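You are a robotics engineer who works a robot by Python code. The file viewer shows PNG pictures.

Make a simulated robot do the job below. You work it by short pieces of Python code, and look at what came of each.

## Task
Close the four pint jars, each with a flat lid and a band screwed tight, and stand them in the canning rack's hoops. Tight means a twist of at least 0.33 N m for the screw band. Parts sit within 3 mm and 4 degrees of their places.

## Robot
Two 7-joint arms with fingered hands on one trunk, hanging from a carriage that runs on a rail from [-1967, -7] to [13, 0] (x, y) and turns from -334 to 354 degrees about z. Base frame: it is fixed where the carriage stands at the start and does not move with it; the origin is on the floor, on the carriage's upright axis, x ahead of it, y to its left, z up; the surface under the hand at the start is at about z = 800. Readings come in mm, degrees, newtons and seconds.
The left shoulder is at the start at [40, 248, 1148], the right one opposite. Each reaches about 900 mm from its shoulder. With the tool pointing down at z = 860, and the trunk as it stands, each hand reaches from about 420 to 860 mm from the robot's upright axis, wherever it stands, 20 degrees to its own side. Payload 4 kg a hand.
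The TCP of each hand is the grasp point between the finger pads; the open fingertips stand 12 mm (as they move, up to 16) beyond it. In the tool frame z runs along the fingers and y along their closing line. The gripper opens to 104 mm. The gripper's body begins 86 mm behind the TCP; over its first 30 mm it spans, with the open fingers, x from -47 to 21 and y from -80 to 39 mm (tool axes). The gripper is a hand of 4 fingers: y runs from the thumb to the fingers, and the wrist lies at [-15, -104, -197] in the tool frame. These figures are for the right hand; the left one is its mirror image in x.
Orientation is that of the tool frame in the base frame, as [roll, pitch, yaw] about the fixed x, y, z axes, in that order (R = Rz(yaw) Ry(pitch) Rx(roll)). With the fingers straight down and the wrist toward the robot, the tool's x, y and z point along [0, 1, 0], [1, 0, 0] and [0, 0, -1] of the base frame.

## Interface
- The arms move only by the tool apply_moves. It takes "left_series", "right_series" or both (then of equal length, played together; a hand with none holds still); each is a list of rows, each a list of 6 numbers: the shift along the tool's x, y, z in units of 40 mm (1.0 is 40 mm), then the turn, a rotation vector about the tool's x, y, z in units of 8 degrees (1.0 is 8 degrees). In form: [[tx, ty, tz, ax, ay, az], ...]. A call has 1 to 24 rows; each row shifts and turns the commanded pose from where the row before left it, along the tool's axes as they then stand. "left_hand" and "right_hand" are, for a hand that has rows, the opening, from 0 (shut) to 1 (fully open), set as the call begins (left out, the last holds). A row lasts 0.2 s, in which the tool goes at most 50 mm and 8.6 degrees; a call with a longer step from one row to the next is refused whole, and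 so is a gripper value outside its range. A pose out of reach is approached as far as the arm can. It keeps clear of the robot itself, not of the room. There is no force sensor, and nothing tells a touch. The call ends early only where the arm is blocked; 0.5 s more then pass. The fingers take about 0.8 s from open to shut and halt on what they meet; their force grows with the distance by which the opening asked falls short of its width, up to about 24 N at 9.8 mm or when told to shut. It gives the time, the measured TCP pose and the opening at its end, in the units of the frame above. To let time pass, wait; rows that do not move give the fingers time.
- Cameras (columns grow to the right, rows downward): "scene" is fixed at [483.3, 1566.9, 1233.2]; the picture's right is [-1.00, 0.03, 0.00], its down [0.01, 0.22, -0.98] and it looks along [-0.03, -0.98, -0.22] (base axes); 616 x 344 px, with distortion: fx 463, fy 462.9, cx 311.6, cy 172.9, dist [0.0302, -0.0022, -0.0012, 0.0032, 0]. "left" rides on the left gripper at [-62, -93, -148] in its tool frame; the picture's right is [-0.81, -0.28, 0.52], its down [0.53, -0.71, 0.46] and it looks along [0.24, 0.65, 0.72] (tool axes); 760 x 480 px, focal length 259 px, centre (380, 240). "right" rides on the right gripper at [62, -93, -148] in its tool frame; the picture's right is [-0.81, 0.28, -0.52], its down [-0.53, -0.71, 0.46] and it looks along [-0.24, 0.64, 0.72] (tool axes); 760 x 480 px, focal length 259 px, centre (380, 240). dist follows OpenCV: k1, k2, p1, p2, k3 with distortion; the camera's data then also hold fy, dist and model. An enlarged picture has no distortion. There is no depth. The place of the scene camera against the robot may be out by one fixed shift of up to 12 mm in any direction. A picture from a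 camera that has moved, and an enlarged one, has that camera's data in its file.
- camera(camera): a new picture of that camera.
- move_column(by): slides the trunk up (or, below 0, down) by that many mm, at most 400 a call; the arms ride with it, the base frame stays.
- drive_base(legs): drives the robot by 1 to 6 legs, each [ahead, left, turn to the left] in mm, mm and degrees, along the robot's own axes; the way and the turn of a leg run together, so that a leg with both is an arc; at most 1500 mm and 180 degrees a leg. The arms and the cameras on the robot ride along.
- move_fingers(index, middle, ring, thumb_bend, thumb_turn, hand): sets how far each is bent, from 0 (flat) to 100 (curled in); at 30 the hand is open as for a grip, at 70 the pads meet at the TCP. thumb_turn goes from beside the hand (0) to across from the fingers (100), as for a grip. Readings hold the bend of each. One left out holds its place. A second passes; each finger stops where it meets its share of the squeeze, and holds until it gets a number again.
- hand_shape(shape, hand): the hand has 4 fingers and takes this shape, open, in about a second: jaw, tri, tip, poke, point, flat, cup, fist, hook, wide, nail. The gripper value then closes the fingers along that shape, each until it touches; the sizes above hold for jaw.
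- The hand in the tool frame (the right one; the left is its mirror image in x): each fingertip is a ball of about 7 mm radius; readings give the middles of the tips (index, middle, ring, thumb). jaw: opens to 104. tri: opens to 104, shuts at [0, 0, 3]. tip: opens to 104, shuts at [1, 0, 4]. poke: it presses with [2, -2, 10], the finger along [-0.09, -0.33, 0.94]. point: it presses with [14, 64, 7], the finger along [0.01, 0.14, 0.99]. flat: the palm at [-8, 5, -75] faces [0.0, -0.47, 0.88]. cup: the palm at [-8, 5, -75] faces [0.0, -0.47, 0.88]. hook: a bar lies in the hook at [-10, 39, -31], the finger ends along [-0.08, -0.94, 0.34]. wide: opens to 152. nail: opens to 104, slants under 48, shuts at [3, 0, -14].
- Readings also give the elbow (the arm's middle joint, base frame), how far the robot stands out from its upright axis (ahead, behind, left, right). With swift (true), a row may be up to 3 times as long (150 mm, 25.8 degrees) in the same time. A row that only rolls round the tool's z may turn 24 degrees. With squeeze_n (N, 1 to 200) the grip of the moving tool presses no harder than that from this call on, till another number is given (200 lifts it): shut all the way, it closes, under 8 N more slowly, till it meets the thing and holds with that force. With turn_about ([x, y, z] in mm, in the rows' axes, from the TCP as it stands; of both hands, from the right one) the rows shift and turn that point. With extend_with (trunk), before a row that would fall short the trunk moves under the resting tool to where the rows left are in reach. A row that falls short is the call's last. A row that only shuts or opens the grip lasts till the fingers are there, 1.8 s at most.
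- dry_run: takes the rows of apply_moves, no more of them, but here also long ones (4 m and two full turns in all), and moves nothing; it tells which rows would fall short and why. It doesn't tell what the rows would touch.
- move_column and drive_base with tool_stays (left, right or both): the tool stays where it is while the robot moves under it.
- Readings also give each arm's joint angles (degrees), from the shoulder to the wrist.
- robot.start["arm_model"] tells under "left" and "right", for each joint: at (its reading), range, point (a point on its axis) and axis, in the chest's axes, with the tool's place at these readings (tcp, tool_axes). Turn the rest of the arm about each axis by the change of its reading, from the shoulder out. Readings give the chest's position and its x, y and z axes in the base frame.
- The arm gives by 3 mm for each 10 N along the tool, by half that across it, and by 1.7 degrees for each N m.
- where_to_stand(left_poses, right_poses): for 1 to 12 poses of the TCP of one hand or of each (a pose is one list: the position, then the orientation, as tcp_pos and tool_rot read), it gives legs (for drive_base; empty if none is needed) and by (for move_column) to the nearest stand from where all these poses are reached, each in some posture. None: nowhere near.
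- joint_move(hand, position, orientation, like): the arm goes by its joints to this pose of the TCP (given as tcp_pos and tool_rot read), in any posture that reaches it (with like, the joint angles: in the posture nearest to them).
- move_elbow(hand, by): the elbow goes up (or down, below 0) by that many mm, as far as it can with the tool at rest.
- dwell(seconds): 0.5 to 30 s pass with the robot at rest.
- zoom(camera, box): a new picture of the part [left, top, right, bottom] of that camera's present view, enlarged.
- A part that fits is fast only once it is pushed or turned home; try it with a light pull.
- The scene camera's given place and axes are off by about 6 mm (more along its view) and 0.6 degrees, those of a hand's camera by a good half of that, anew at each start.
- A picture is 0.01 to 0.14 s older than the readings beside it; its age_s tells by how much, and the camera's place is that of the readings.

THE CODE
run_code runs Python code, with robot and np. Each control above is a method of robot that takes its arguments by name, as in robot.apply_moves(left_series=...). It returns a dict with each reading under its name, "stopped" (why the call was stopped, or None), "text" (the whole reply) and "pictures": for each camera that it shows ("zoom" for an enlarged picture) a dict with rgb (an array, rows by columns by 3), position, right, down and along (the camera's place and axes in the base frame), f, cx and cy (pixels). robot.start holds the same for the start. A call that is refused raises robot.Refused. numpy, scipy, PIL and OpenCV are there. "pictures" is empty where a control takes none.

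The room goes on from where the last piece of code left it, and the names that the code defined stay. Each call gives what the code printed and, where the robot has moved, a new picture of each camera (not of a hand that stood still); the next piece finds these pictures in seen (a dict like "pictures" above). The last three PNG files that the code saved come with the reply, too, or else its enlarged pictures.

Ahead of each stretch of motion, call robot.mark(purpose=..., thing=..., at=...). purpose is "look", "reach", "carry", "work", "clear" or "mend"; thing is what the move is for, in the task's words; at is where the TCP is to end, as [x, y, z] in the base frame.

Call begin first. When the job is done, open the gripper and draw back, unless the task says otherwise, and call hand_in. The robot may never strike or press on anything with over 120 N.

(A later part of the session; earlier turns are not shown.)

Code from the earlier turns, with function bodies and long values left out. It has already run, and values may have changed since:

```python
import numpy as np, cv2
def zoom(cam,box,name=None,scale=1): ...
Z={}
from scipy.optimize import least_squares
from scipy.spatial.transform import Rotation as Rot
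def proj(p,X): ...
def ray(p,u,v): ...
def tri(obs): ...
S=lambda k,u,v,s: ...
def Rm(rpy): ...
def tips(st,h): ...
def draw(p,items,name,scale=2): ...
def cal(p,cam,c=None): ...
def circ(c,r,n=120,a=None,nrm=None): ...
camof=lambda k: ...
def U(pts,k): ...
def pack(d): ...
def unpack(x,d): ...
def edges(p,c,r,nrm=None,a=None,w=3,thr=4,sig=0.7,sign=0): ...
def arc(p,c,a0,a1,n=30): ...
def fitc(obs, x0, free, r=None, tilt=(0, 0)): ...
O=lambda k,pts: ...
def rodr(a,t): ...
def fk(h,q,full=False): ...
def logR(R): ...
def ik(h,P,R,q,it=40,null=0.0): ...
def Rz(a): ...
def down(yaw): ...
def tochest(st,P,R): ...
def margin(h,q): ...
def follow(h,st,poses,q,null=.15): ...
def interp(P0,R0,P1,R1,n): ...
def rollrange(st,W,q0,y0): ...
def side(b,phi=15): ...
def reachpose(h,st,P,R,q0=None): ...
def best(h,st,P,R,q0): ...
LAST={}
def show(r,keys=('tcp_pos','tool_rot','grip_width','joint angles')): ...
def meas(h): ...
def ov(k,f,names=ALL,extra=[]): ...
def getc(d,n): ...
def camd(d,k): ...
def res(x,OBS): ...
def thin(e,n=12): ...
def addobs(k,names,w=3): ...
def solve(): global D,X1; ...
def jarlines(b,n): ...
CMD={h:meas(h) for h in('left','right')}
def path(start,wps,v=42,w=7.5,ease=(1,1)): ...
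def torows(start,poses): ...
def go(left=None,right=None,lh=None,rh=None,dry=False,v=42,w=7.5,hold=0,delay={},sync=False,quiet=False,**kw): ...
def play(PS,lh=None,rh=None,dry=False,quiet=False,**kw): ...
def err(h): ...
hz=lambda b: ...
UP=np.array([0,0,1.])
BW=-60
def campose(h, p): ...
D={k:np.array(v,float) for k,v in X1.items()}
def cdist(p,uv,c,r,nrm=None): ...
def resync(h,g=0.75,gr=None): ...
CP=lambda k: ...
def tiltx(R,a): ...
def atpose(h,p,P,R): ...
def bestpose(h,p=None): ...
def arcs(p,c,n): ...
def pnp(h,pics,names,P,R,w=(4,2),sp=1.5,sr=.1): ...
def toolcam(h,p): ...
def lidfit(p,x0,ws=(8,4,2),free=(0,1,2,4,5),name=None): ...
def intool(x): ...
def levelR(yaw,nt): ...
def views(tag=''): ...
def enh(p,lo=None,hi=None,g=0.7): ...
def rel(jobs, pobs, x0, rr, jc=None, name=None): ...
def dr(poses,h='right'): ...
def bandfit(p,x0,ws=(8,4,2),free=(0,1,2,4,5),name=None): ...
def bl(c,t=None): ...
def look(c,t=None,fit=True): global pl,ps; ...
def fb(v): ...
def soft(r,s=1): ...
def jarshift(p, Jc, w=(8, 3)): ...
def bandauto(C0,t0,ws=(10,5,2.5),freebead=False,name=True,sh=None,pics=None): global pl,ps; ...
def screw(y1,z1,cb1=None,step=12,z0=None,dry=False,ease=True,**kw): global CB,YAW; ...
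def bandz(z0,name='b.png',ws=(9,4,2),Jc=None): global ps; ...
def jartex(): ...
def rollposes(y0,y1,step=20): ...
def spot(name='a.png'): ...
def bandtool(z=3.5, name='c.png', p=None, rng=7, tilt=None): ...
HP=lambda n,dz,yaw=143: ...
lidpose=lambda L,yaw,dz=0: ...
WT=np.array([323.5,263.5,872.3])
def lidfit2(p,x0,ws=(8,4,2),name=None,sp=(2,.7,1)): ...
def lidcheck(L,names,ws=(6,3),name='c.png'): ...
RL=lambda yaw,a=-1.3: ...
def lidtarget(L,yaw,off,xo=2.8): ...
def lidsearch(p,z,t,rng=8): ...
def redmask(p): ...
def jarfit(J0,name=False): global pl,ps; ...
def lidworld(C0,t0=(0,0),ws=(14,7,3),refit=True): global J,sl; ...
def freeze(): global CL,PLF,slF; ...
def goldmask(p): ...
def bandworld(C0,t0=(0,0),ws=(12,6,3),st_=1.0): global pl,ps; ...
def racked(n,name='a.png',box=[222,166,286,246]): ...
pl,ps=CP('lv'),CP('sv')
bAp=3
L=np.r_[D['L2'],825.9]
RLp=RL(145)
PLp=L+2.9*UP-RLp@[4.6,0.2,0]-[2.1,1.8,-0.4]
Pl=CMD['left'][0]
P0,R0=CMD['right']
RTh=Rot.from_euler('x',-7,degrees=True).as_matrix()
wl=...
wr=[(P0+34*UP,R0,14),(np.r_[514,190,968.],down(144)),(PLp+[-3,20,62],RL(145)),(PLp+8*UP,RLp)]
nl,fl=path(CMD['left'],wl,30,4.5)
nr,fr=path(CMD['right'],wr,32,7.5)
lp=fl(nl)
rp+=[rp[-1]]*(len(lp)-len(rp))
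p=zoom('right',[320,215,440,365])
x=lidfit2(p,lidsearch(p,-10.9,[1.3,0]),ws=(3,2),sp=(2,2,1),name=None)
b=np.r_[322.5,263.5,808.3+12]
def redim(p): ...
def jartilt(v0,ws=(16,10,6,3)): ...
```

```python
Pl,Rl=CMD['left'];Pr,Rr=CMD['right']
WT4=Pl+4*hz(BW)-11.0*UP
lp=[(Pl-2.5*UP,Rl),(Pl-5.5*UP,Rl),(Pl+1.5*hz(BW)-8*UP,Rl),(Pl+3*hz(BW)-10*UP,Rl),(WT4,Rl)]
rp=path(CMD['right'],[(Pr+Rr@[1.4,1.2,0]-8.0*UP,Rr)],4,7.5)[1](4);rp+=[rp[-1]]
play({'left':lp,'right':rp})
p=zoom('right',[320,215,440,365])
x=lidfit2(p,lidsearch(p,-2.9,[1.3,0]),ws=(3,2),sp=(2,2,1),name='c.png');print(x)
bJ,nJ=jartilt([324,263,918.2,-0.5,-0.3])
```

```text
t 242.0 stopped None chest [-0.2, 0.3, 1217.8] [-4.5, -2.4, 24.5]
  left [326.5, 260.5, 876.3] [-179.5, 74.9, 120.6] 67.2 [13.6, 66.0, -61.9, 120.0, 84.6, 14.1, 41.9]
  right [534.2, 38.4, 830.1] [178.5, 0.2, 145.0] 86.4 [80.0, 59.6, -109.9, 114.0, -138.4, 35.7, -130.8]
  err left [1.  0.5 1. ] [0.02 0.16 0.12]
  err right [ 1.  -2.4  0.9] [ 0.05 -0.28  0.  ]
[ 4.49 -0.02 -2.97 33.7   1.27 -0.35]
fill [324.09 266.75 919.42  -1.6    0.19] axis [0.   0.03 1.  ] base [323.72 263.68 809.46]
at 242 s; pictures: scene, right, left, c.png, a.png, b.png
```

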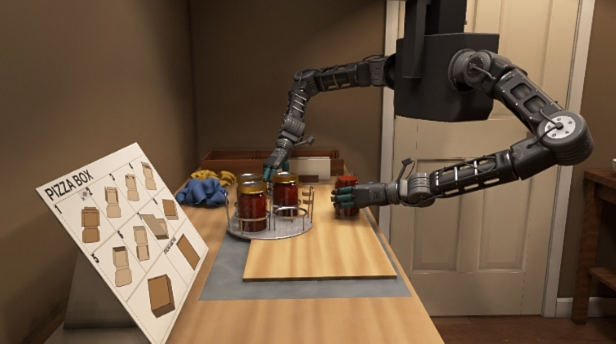

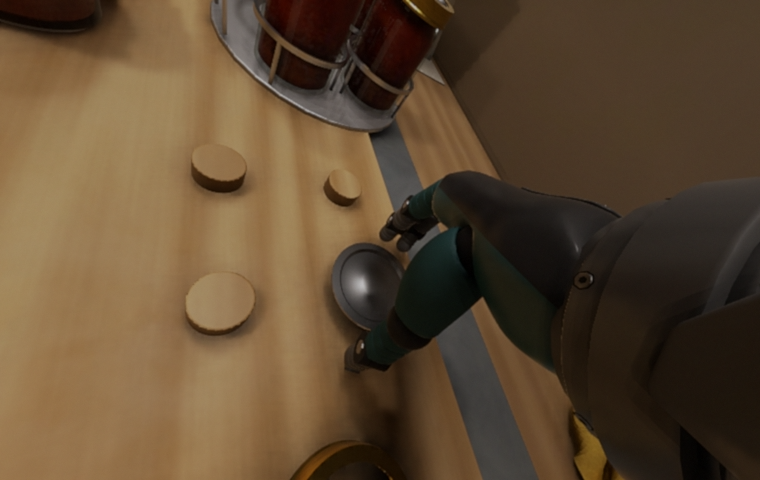

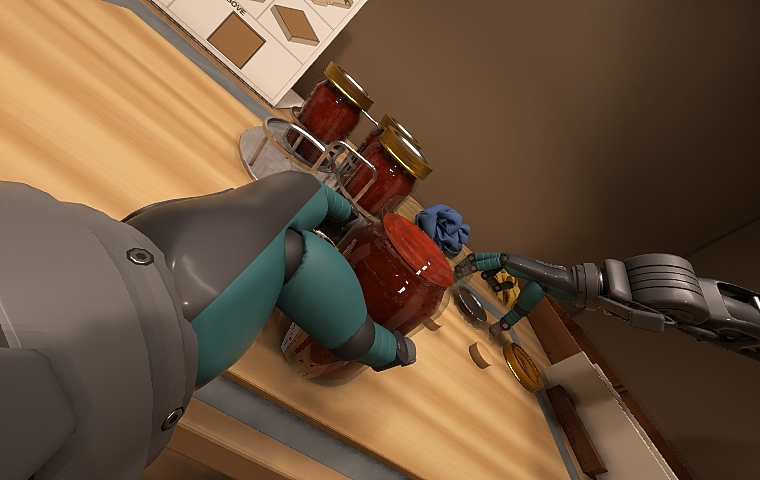

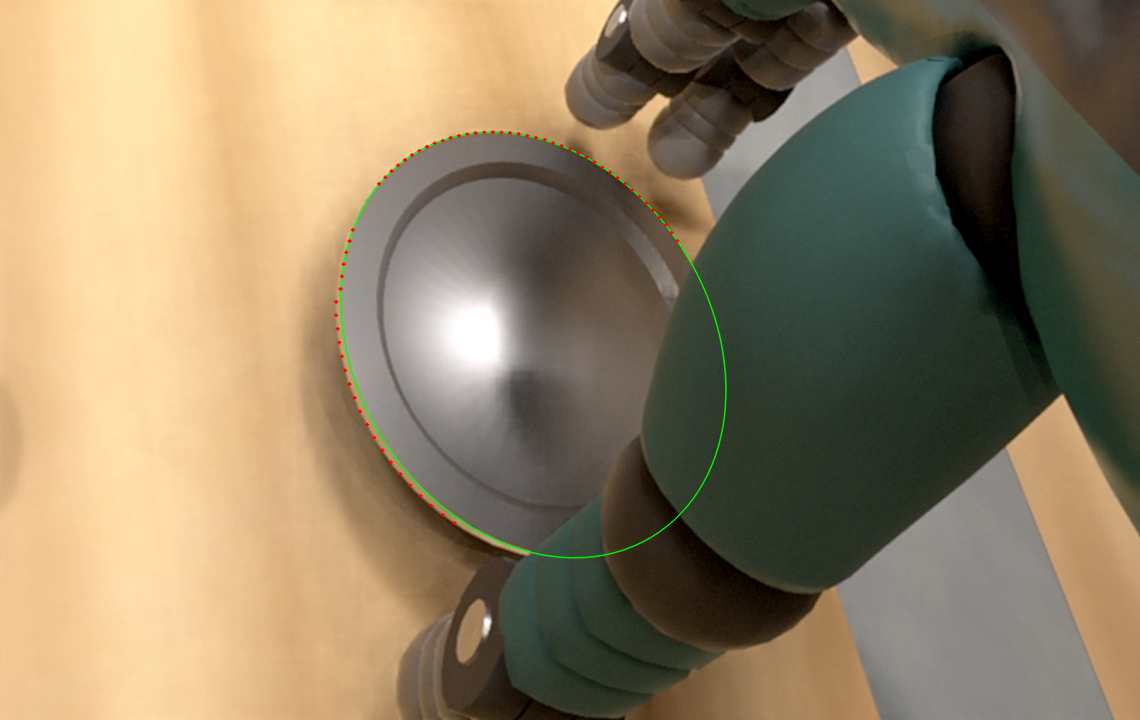

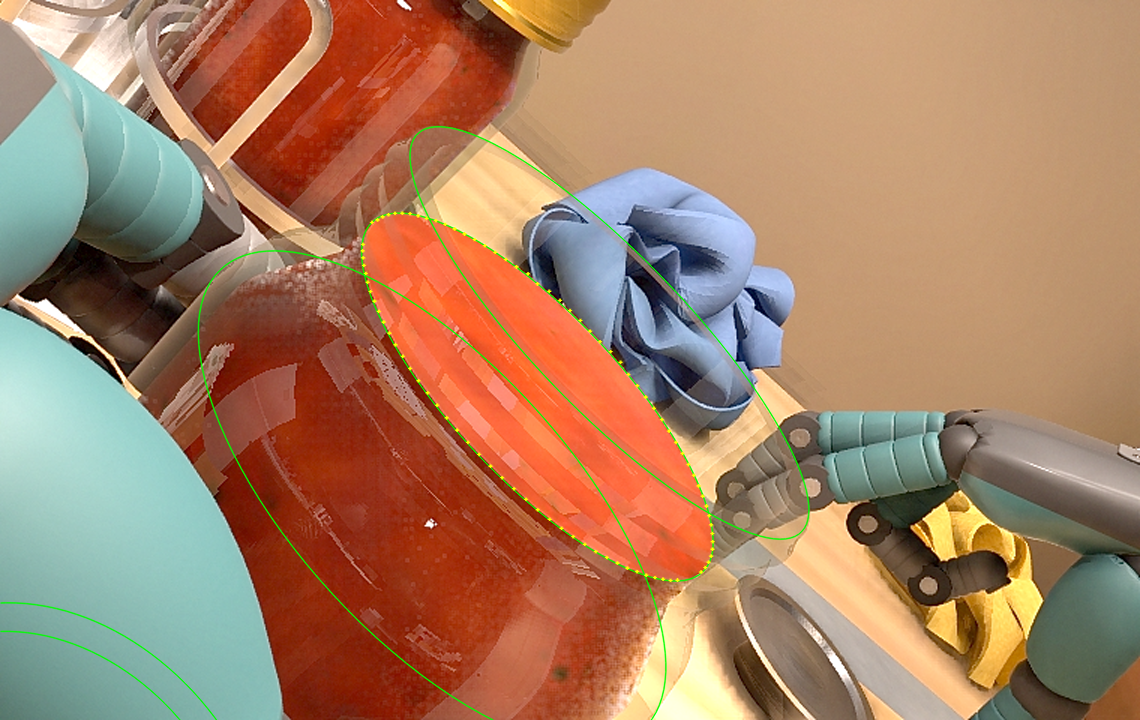

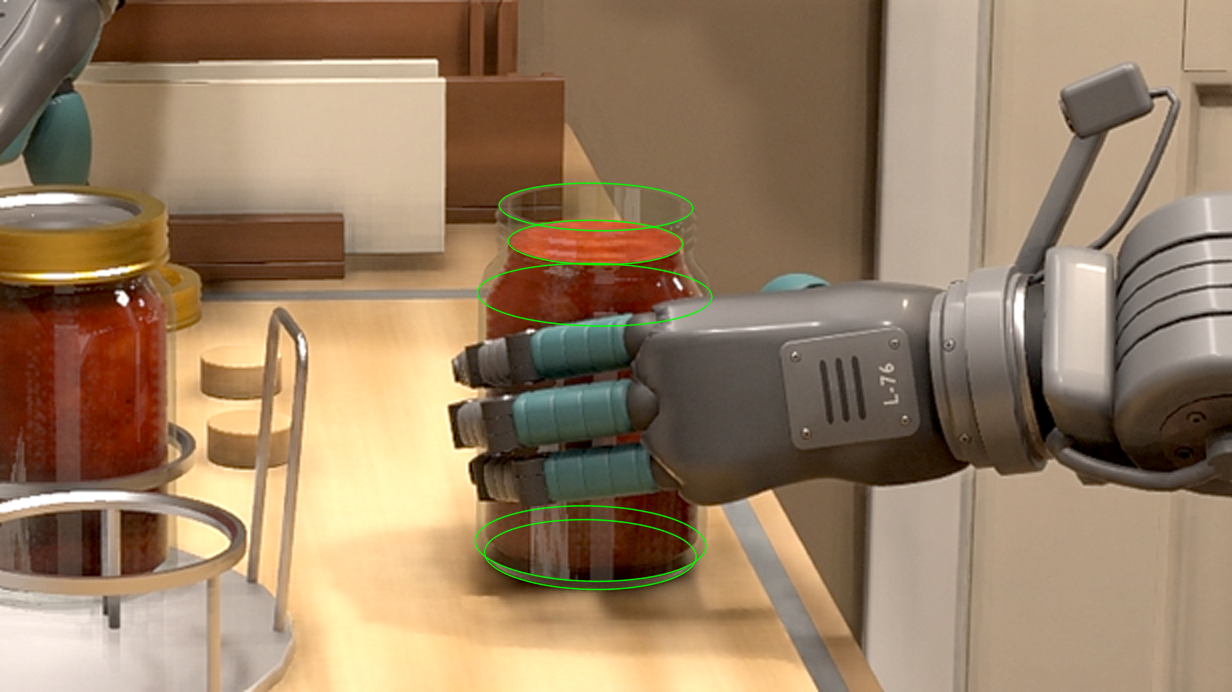

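```python
Pl,Rl=CMD['left']
go(left=[(Pl+[0.3,-2.0,-1.8],Rl)],v=2)
bJ,nJ=jartilt([324,264,918.2,-0.3,0])
robot.mark(purpose='reach',thing='grip the last flat lid',at=list(CMD['right'][0]))
go(right=[CMD['right']],rh=0.606,squeeze_n=3,hold=4)
p=zoom('right',[320,215,440,365])
x=lidfit2(p,lidsearch(p,-3,[1.3,0]),ws=(3,2),sp=(2,2,1),name='c.png');print(x,LAST['right_fingertips'])
```

```text
t 242.7 stopped None chest [0.1, 0.5, 1217.7] [-4.5, -2.4, 24.5]
  left [327.7, 258.8, 875.5] [179.3, 74.9, 119.5] 66.5 [13.2, 65.8, -61.7, 120.1, 85.4, 14.1, 40.4]
  right [534.2, 38.8, 830.2] [178.6, 0.1, 145.1] 86.4 [80.0, 59.6, -109.9, 114.0, -138.4, 35.7, -130.8]
  err left [1.9 0.8 2. ] [ 0.18 -0.11  0.18]
fill [321.19 263.46 917.67   0.21   0.39] axis [ 0.01 -0.    1.  ] base [320.44 263.87 807.67]
t 244.6 stopped None chest [0.1, 0.6, 1217.7] [-4.5, -2.4, 24.5]
  left [327.7, 258.7, 875.5] [179.0, 74.8, 119.2] 66.5 [13.2, 65.8, -61.7, 120.1, 85.3, 14.1, 40.5]
  right [534.4, 38.8, 830.3] [178.6, 0.1, 145.1] 64.1 [80.0, 59.6, -109.9, 114.0, -138.3, 35.7, -130.8]
  err right [ 1.2 -2.   1.1] [ 0.02 -0.14  0.1 ]
[ 5.   -0.81 -3.2  33.7   1.22 -0.65] [[8.6, 40.9, 3.9], [-8.6, 39.1, 4.1], [-25.6, -6.2, -60.9], [0.0, -38.6, 3.0]]
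at 245 s; pictures: scene, right, a.png, b.png, c.png
```

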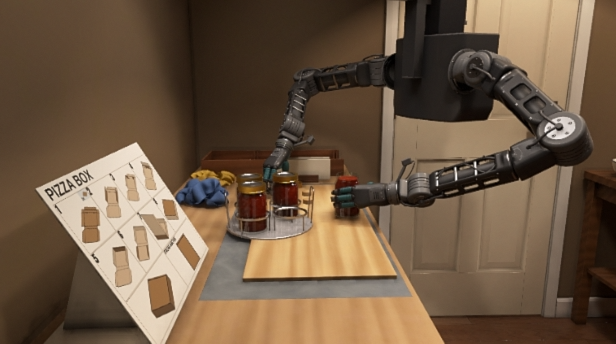

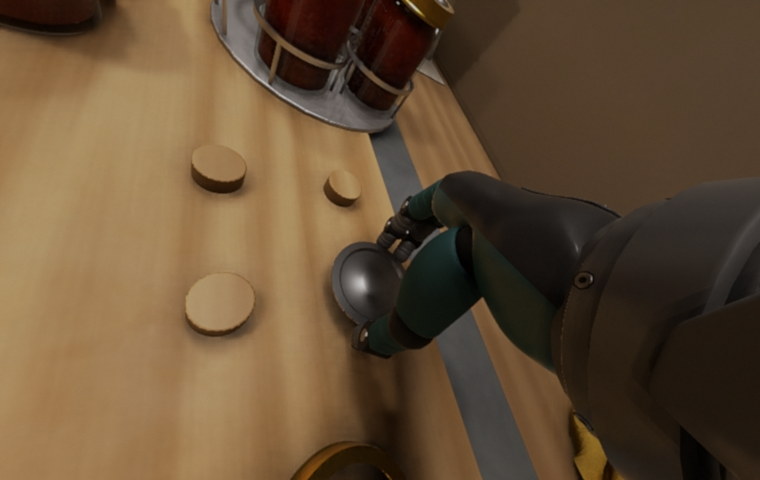

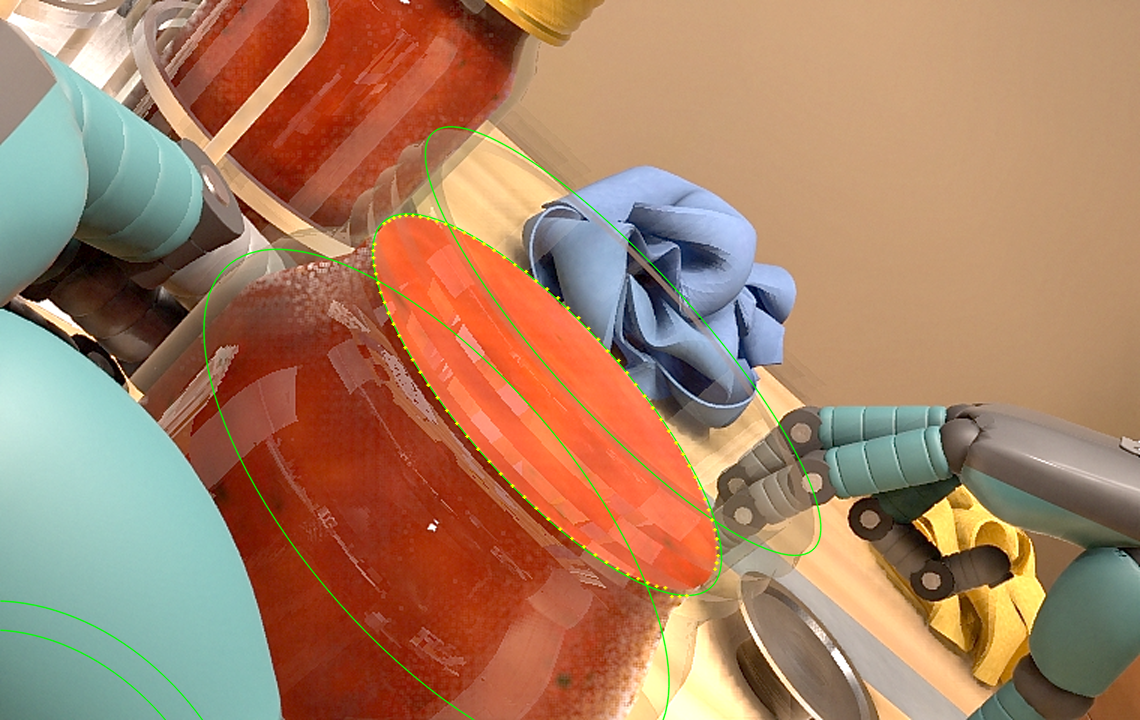

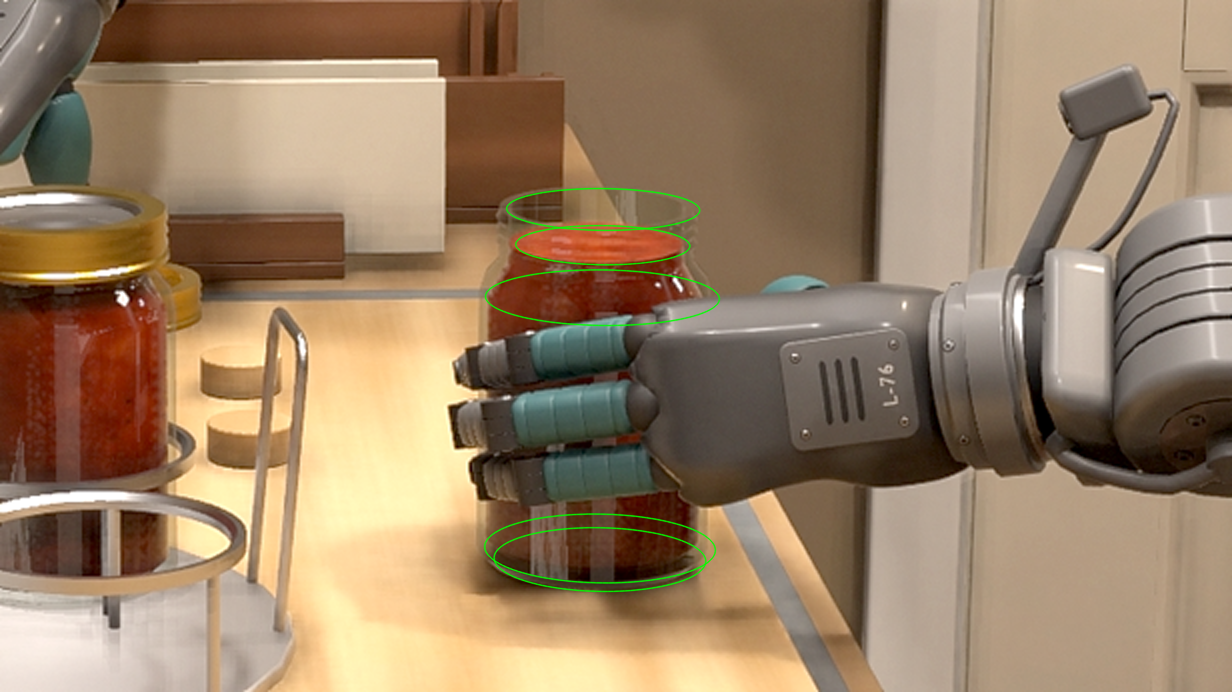

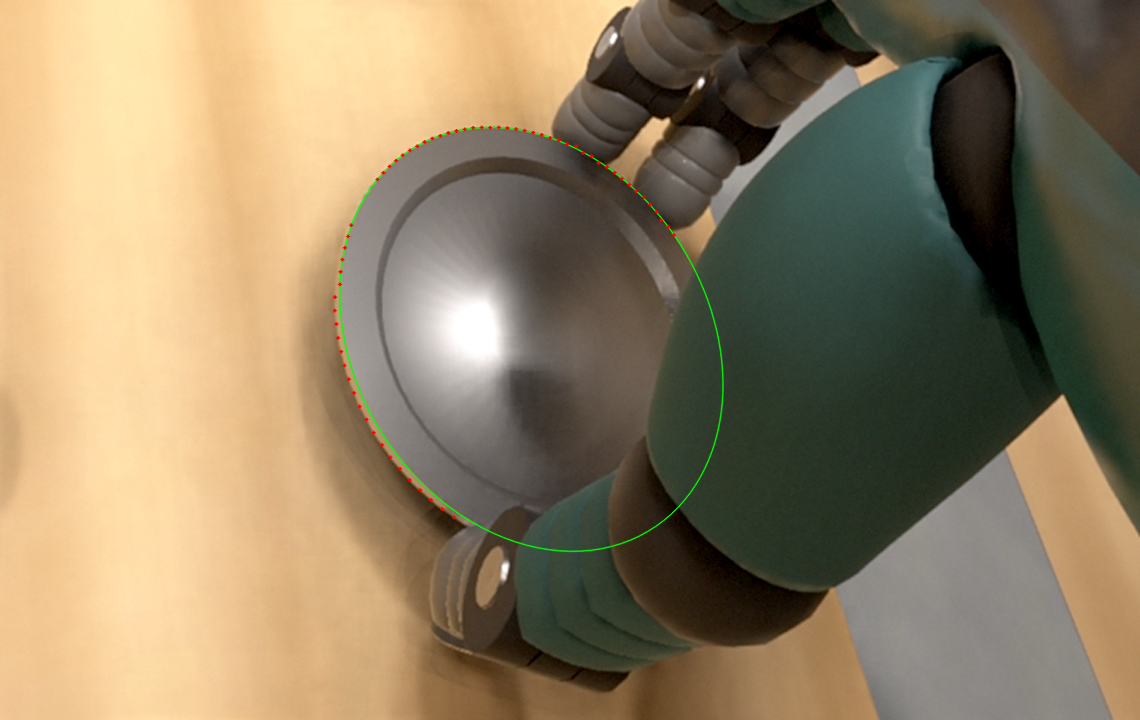

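```python
J,sl=jarfit(np.array([323.8,262.5,930.3]),name=True)
robot.mark(purpose='carry',thing='flat lid to jar 4',at=list(J+4*UP))
Pr,Rr=CMD['right']
go(right=[(Pr+14*UP,Rr)],v=8)
p=zoom('right',[320,215,440,365])
x=lidfit2(p,x,ws=(4,3,2),sp=(2,2,1),name='c.png');print(x,LAST['right_fingertips'])
```

```text
jar [322.93 262.45 930.34] left shift [-0.28 -0.95  0.67] 50 50
t 246.0 stopped None chest [0.1, 0.6, 1217.7] [-4.5, -2.4, 24.5]
  left [327.6, 258.8, 875.5] [-179.7, 75.0, 120.4] 67.8 [13.2, 65.8, -61.7, 120.1, 85.5, 14.0, 40.5]
  right [533.8, 41.3, 843.7] [178.4, 0.2, 145.0] 63.7 [81.5, 60.2, -109.6, 115.2, -136.4, 36.9, -131.9]
  err right [0.6 0.5 0.5] [ 0.13 -0.34  0.  ]
[ 5.   -0.77 -3.3  33.7   1.2  -0.79] [[8.6, 40.9, 3.9], [-8.6, 39.1, 4.1], [-24.8, -5.7, -60.4], [0.0, -38.6, 3.0]]
at 246 s; pictures: scene, right, a.png, b.png, c.png
```

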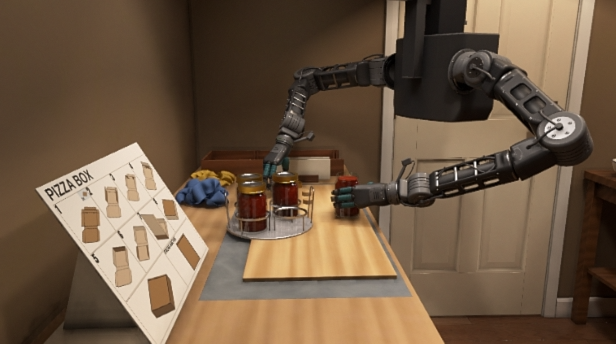

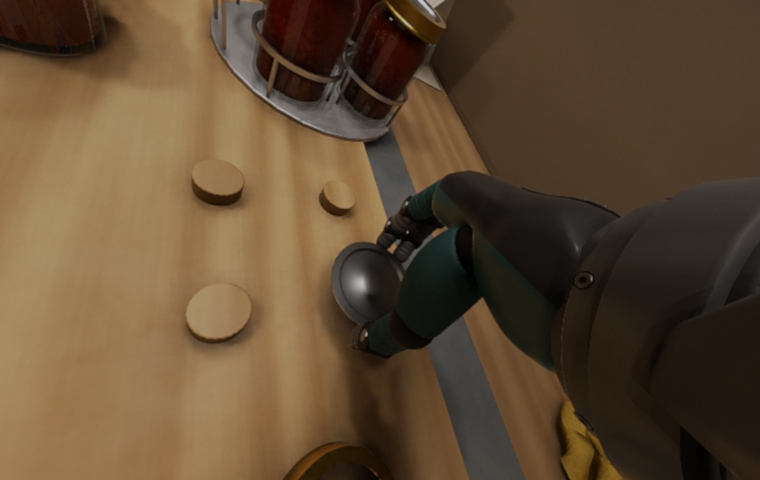

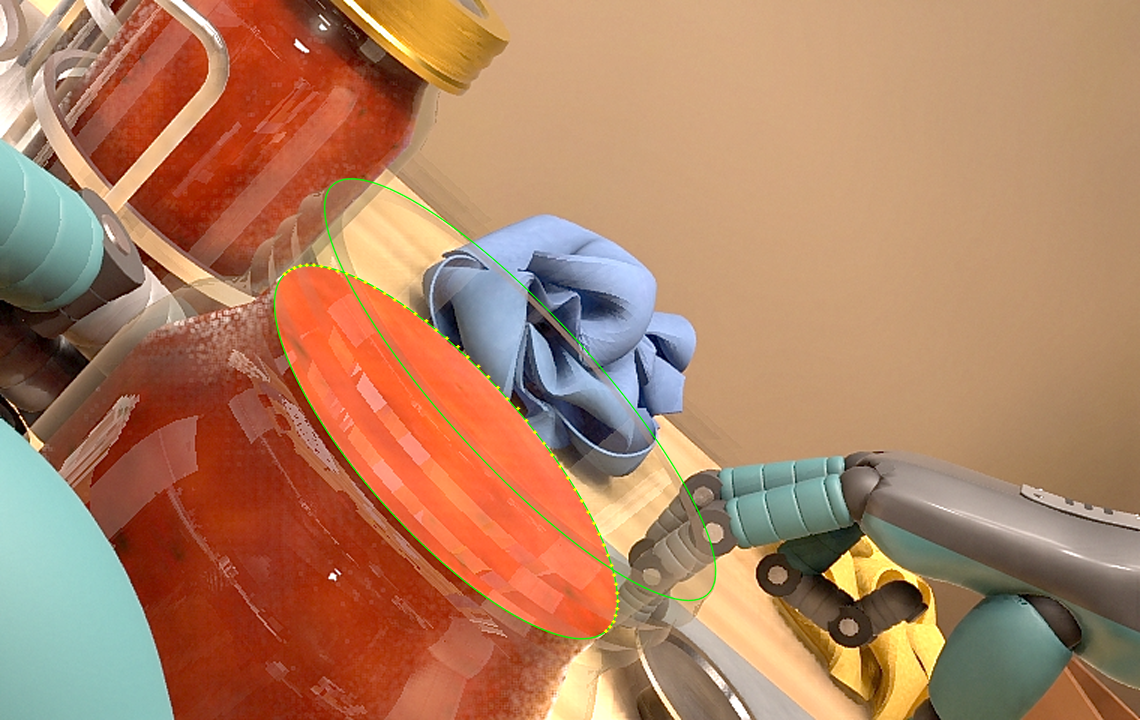

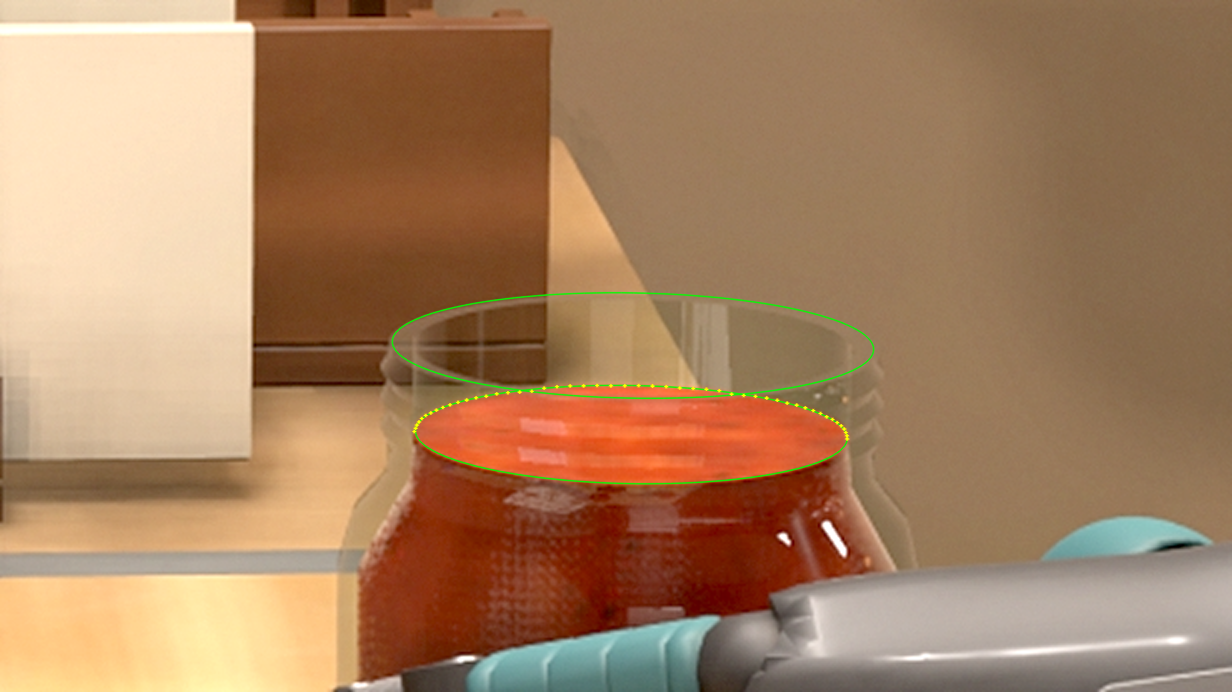

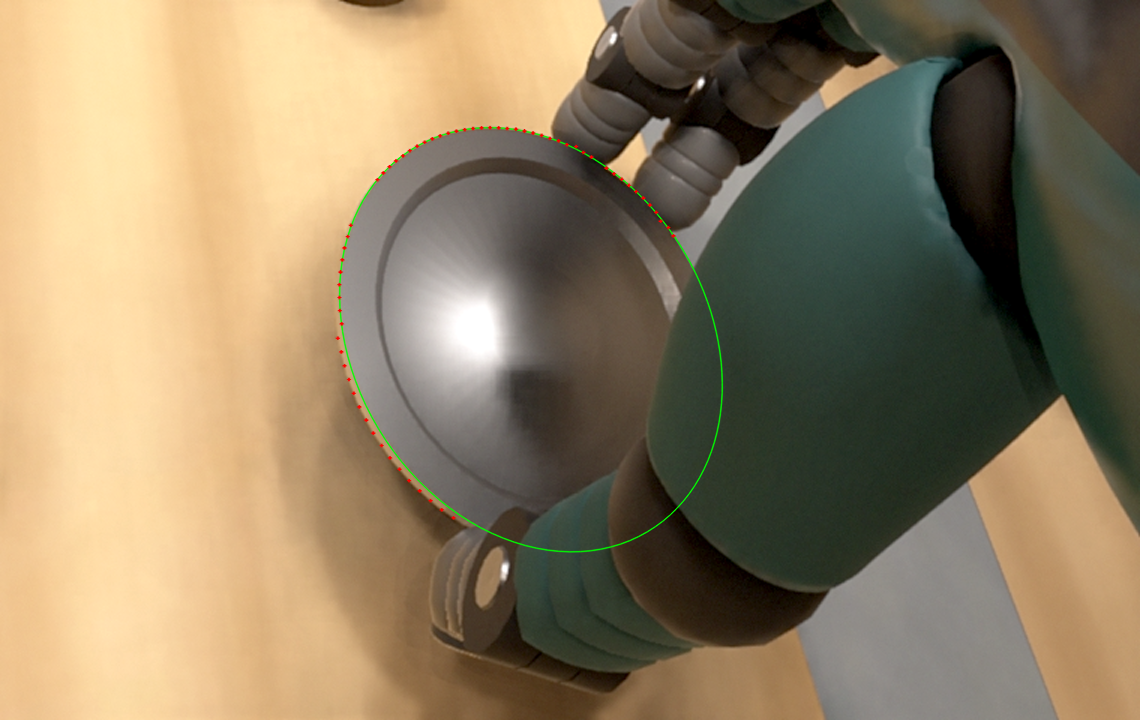

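```python
ct=np.array([5.0,0.8,3.25]);RLID=RL(150,-1.2)
Ph=J+11*UP-RLID@ct+[0.1,0.4,0]
go(right=[(np.r_[490,82,905.],RL(146,-1.25)),(np.r_[385,195,962.],RL(149,-1.2)),(Ph+[6,-7,18],RLID),(Ph,RLID,12)],v=34,hold=1)
vl=lidworld(J+11*UP,ws=(10,5,3))
```

```text
t 248.9 stopped None chest [-0.0, 0.7, 1217.3] [-4.5, -2.3, 24.5]
  left [327.5, 258.7, 875.4] [-179.7, 75.0, 120.4] 66.7 [14.9, 66.2, -63.7, 120.1, 86.3, 14.7, 40.1]
  right [326.1, 259.2, 943.6] [178.8, 0.1, 149.9] 63.7 [86.7, 18.6, -100.0, 117.9, -135.3, 68.3, -104.9]
  err right [-0.8 -0.4 -1. ] [-0.05 -0.09 -0.1 ]
jar [322.98 263.09 930.44] left shift [-0.5  -1.16  2.52] 50 46
lid-jar [ 0.91 -0.43  9.68] tilt [-2.7  -2.47]
at 249 s; pictures: scene, right, a.png, b.png
```

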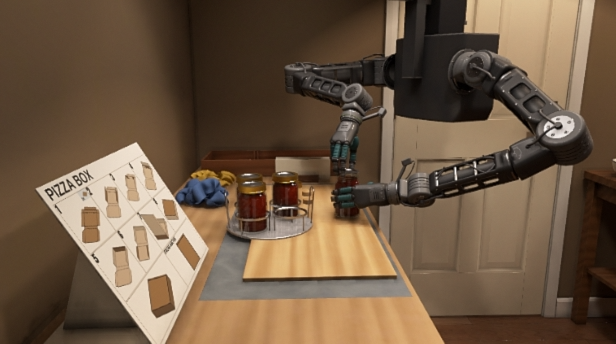

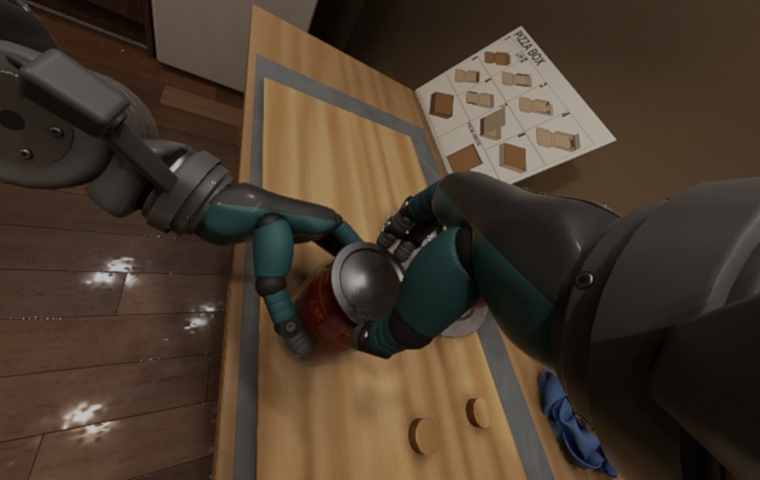

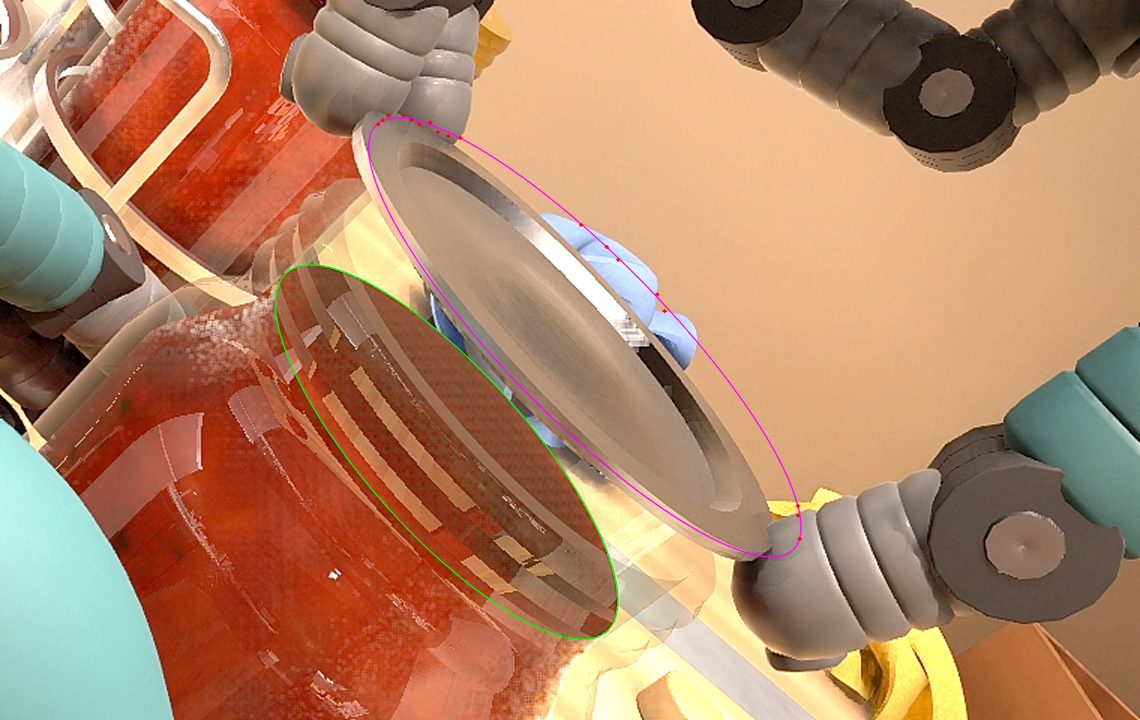

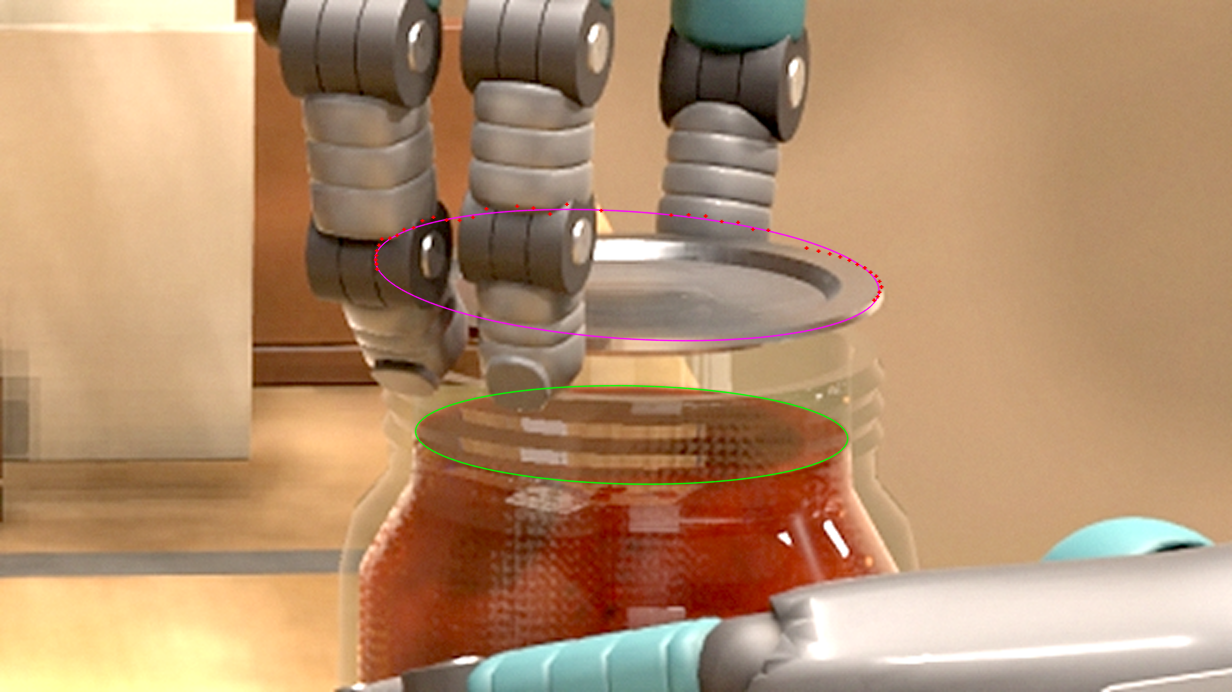

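```python
def lidworld2(C0,ws=(8,4,2),st=0.7):
    v=np.r_[C0,0,0];cams=[(enh(pl),sl),(enh(ps),np.zeros(3))]
    for w in ws:
        ob=[]
        for i,(p,s_) in enumerate(cams):
            a=arc(p,v[:3],-100,100,60)
            e=edges(p,v[:3]+s_,33.7,v[3:],a,w=w,thr=3)
            if i==1 and OCC: e=e[e[:,0]>proj(p,v[:3])[0][0]-10]
            ob.append((p,s_,e))
        v=least_squares(lambda u:np.r_[np.concatenate([soft(cdist(p,e,u[:3]+s_,33.7,u[3:])) for p,s_,e in ob]),(u[:3]-C0)/3,u[3:]/st],v).x
    for (p,s_,e),f_,sc in zip(ob,('a.png','b.png'),(1.5,2)):
        draw(p,[('line',circ(J+s_-12.3*UP,28.95)),('line',circ(v[:3]+s_,33.7,nrm=v[3:]),(255,0,255)),('uv',e,(255,0,0))],f_,sc)
    print('lid-jar',v[:3]-J,'tilt',v[3:]);return v
OCC=True
vl=lidworld2(J+[0.6,0.5,8.4])
```

```text
lid-jar [0.44 1.46 7.87] tilt [0.93 0.65]
at 249 s; pictures: a.png, b.png
```

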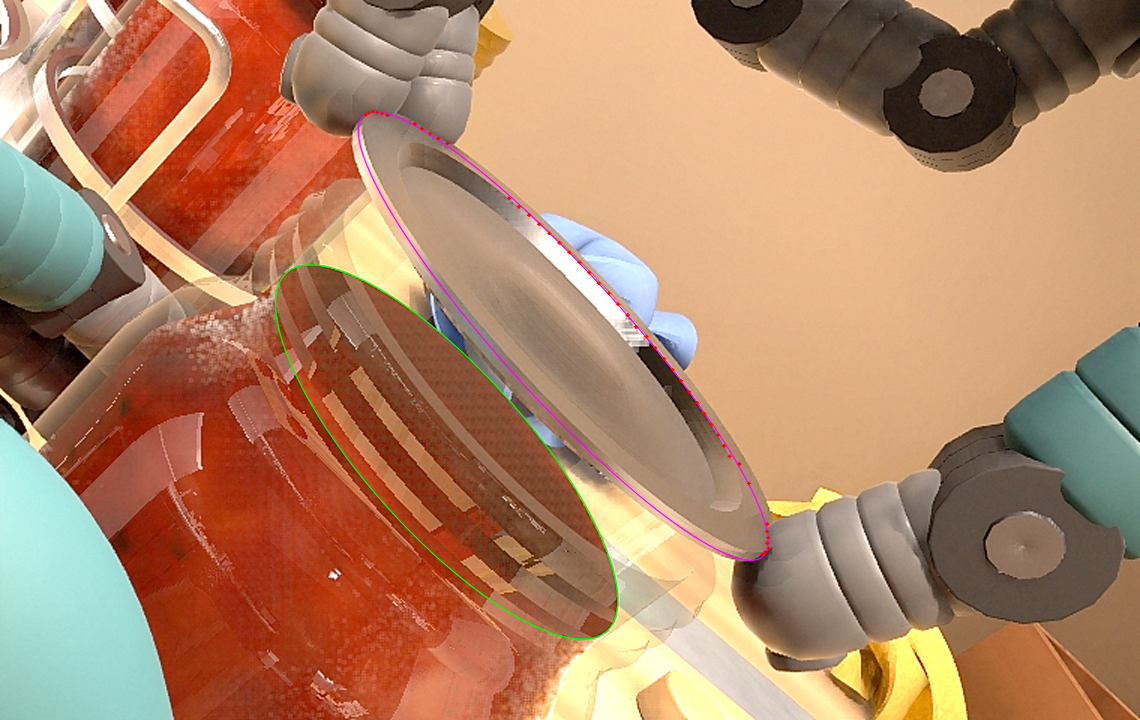

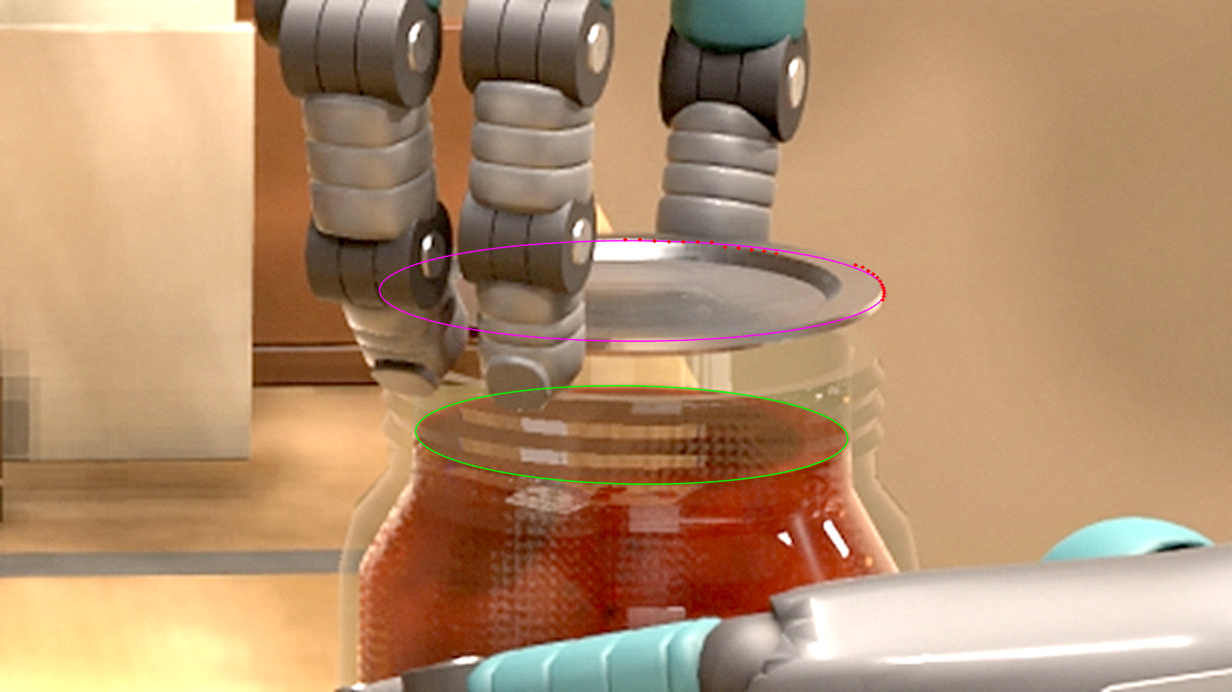

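```python
PLF={k:pl[k] for k in('position','right','down','along')}
def refresh():
    global pl,ps
    Z['lv']=zoom('left',[370,160,520,305]);Z['sv']=zoom('scene',[320,158,374,190]);pl,ps=dict(CP('lv'),**PLF),CP('sv')
Pr,Rr=CMD['right']
go(right=[(Pr+[-0.3,-1.6,-3],Rr),(Pr+[-0.3,-1.6,-6.8],Rr)],v=3,hold=1)
refresh();vl=lidworld2(J+[0,0,1.4])
```

```text
t 250.0 stopped None chest [-0.0, 0.7, 1217.3] [-4.5, -2.4, 24.5]
  left [327.5, 258.7, 875.4] [-179.7, 75.0, 120.4] 66.7 [14.9, 66.2, -63.7, 120.1, 86.3, 14.7, 40.1]
  right [325.6, 256.8, 938.9] [178.7, 0.0, 149.9] 63.7 [86.2, 18.9, -100.5, 118.3, -136.2, 68.1, -104.4]
  err right [-1.  -1.2  1.1] [ 0.09 -0.05 -0.1 ]
lid-jar [-0.39 -1.16  2.16] tilt [0.52 0.18]
at 250 s; pictures: scene, right, a.png, b.png
```

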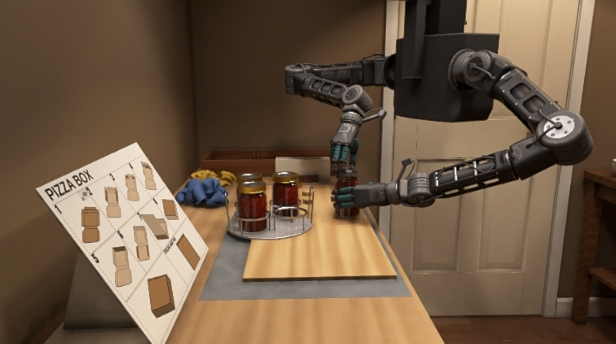

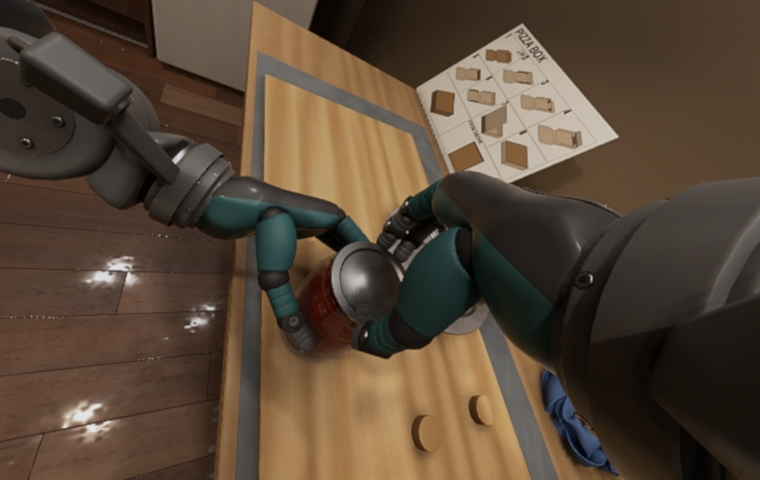

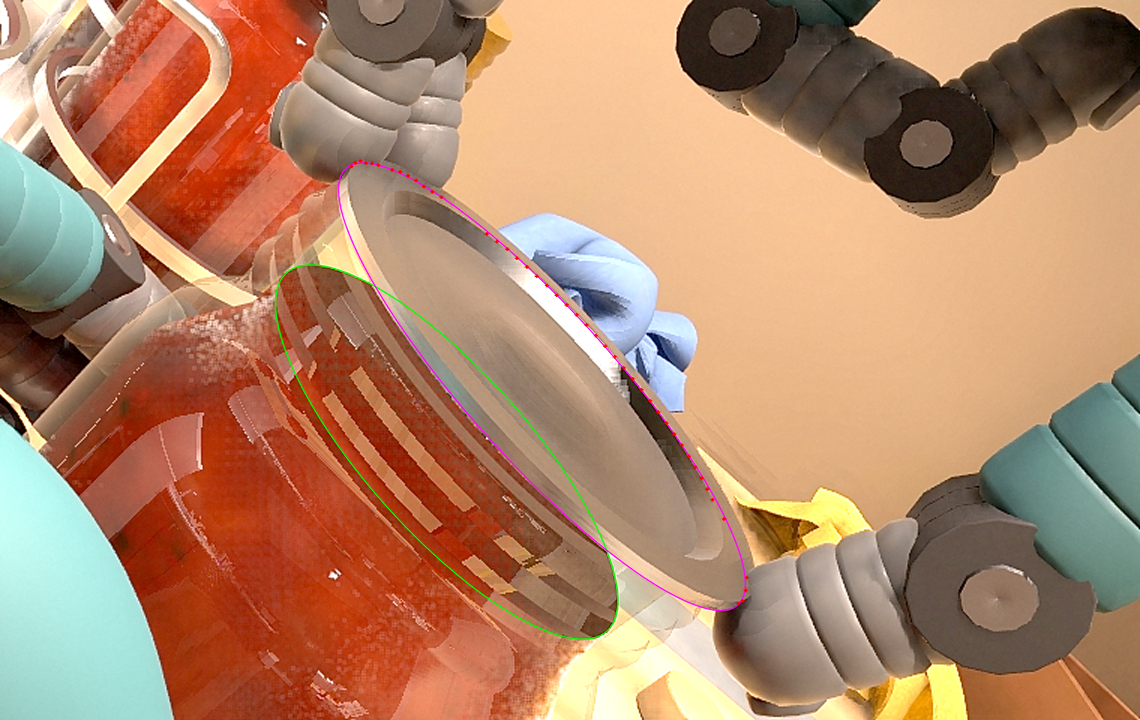

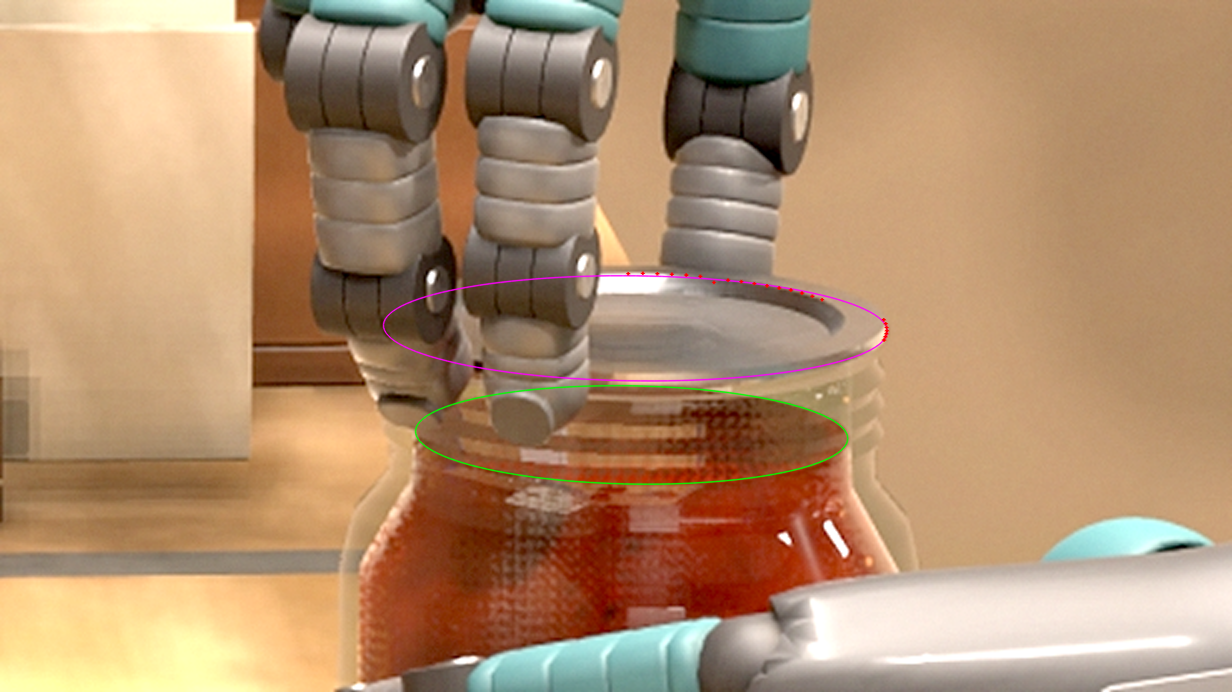

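```python
vl=lidworld2(J+[-0.4,-1.0,3.1],ws=(4,3,2))
```

```text
lid-jar [-0.44 -1.33  3.24] tilt [0.13 0.16]
at 250 s; pictures: a.png, b.png
```

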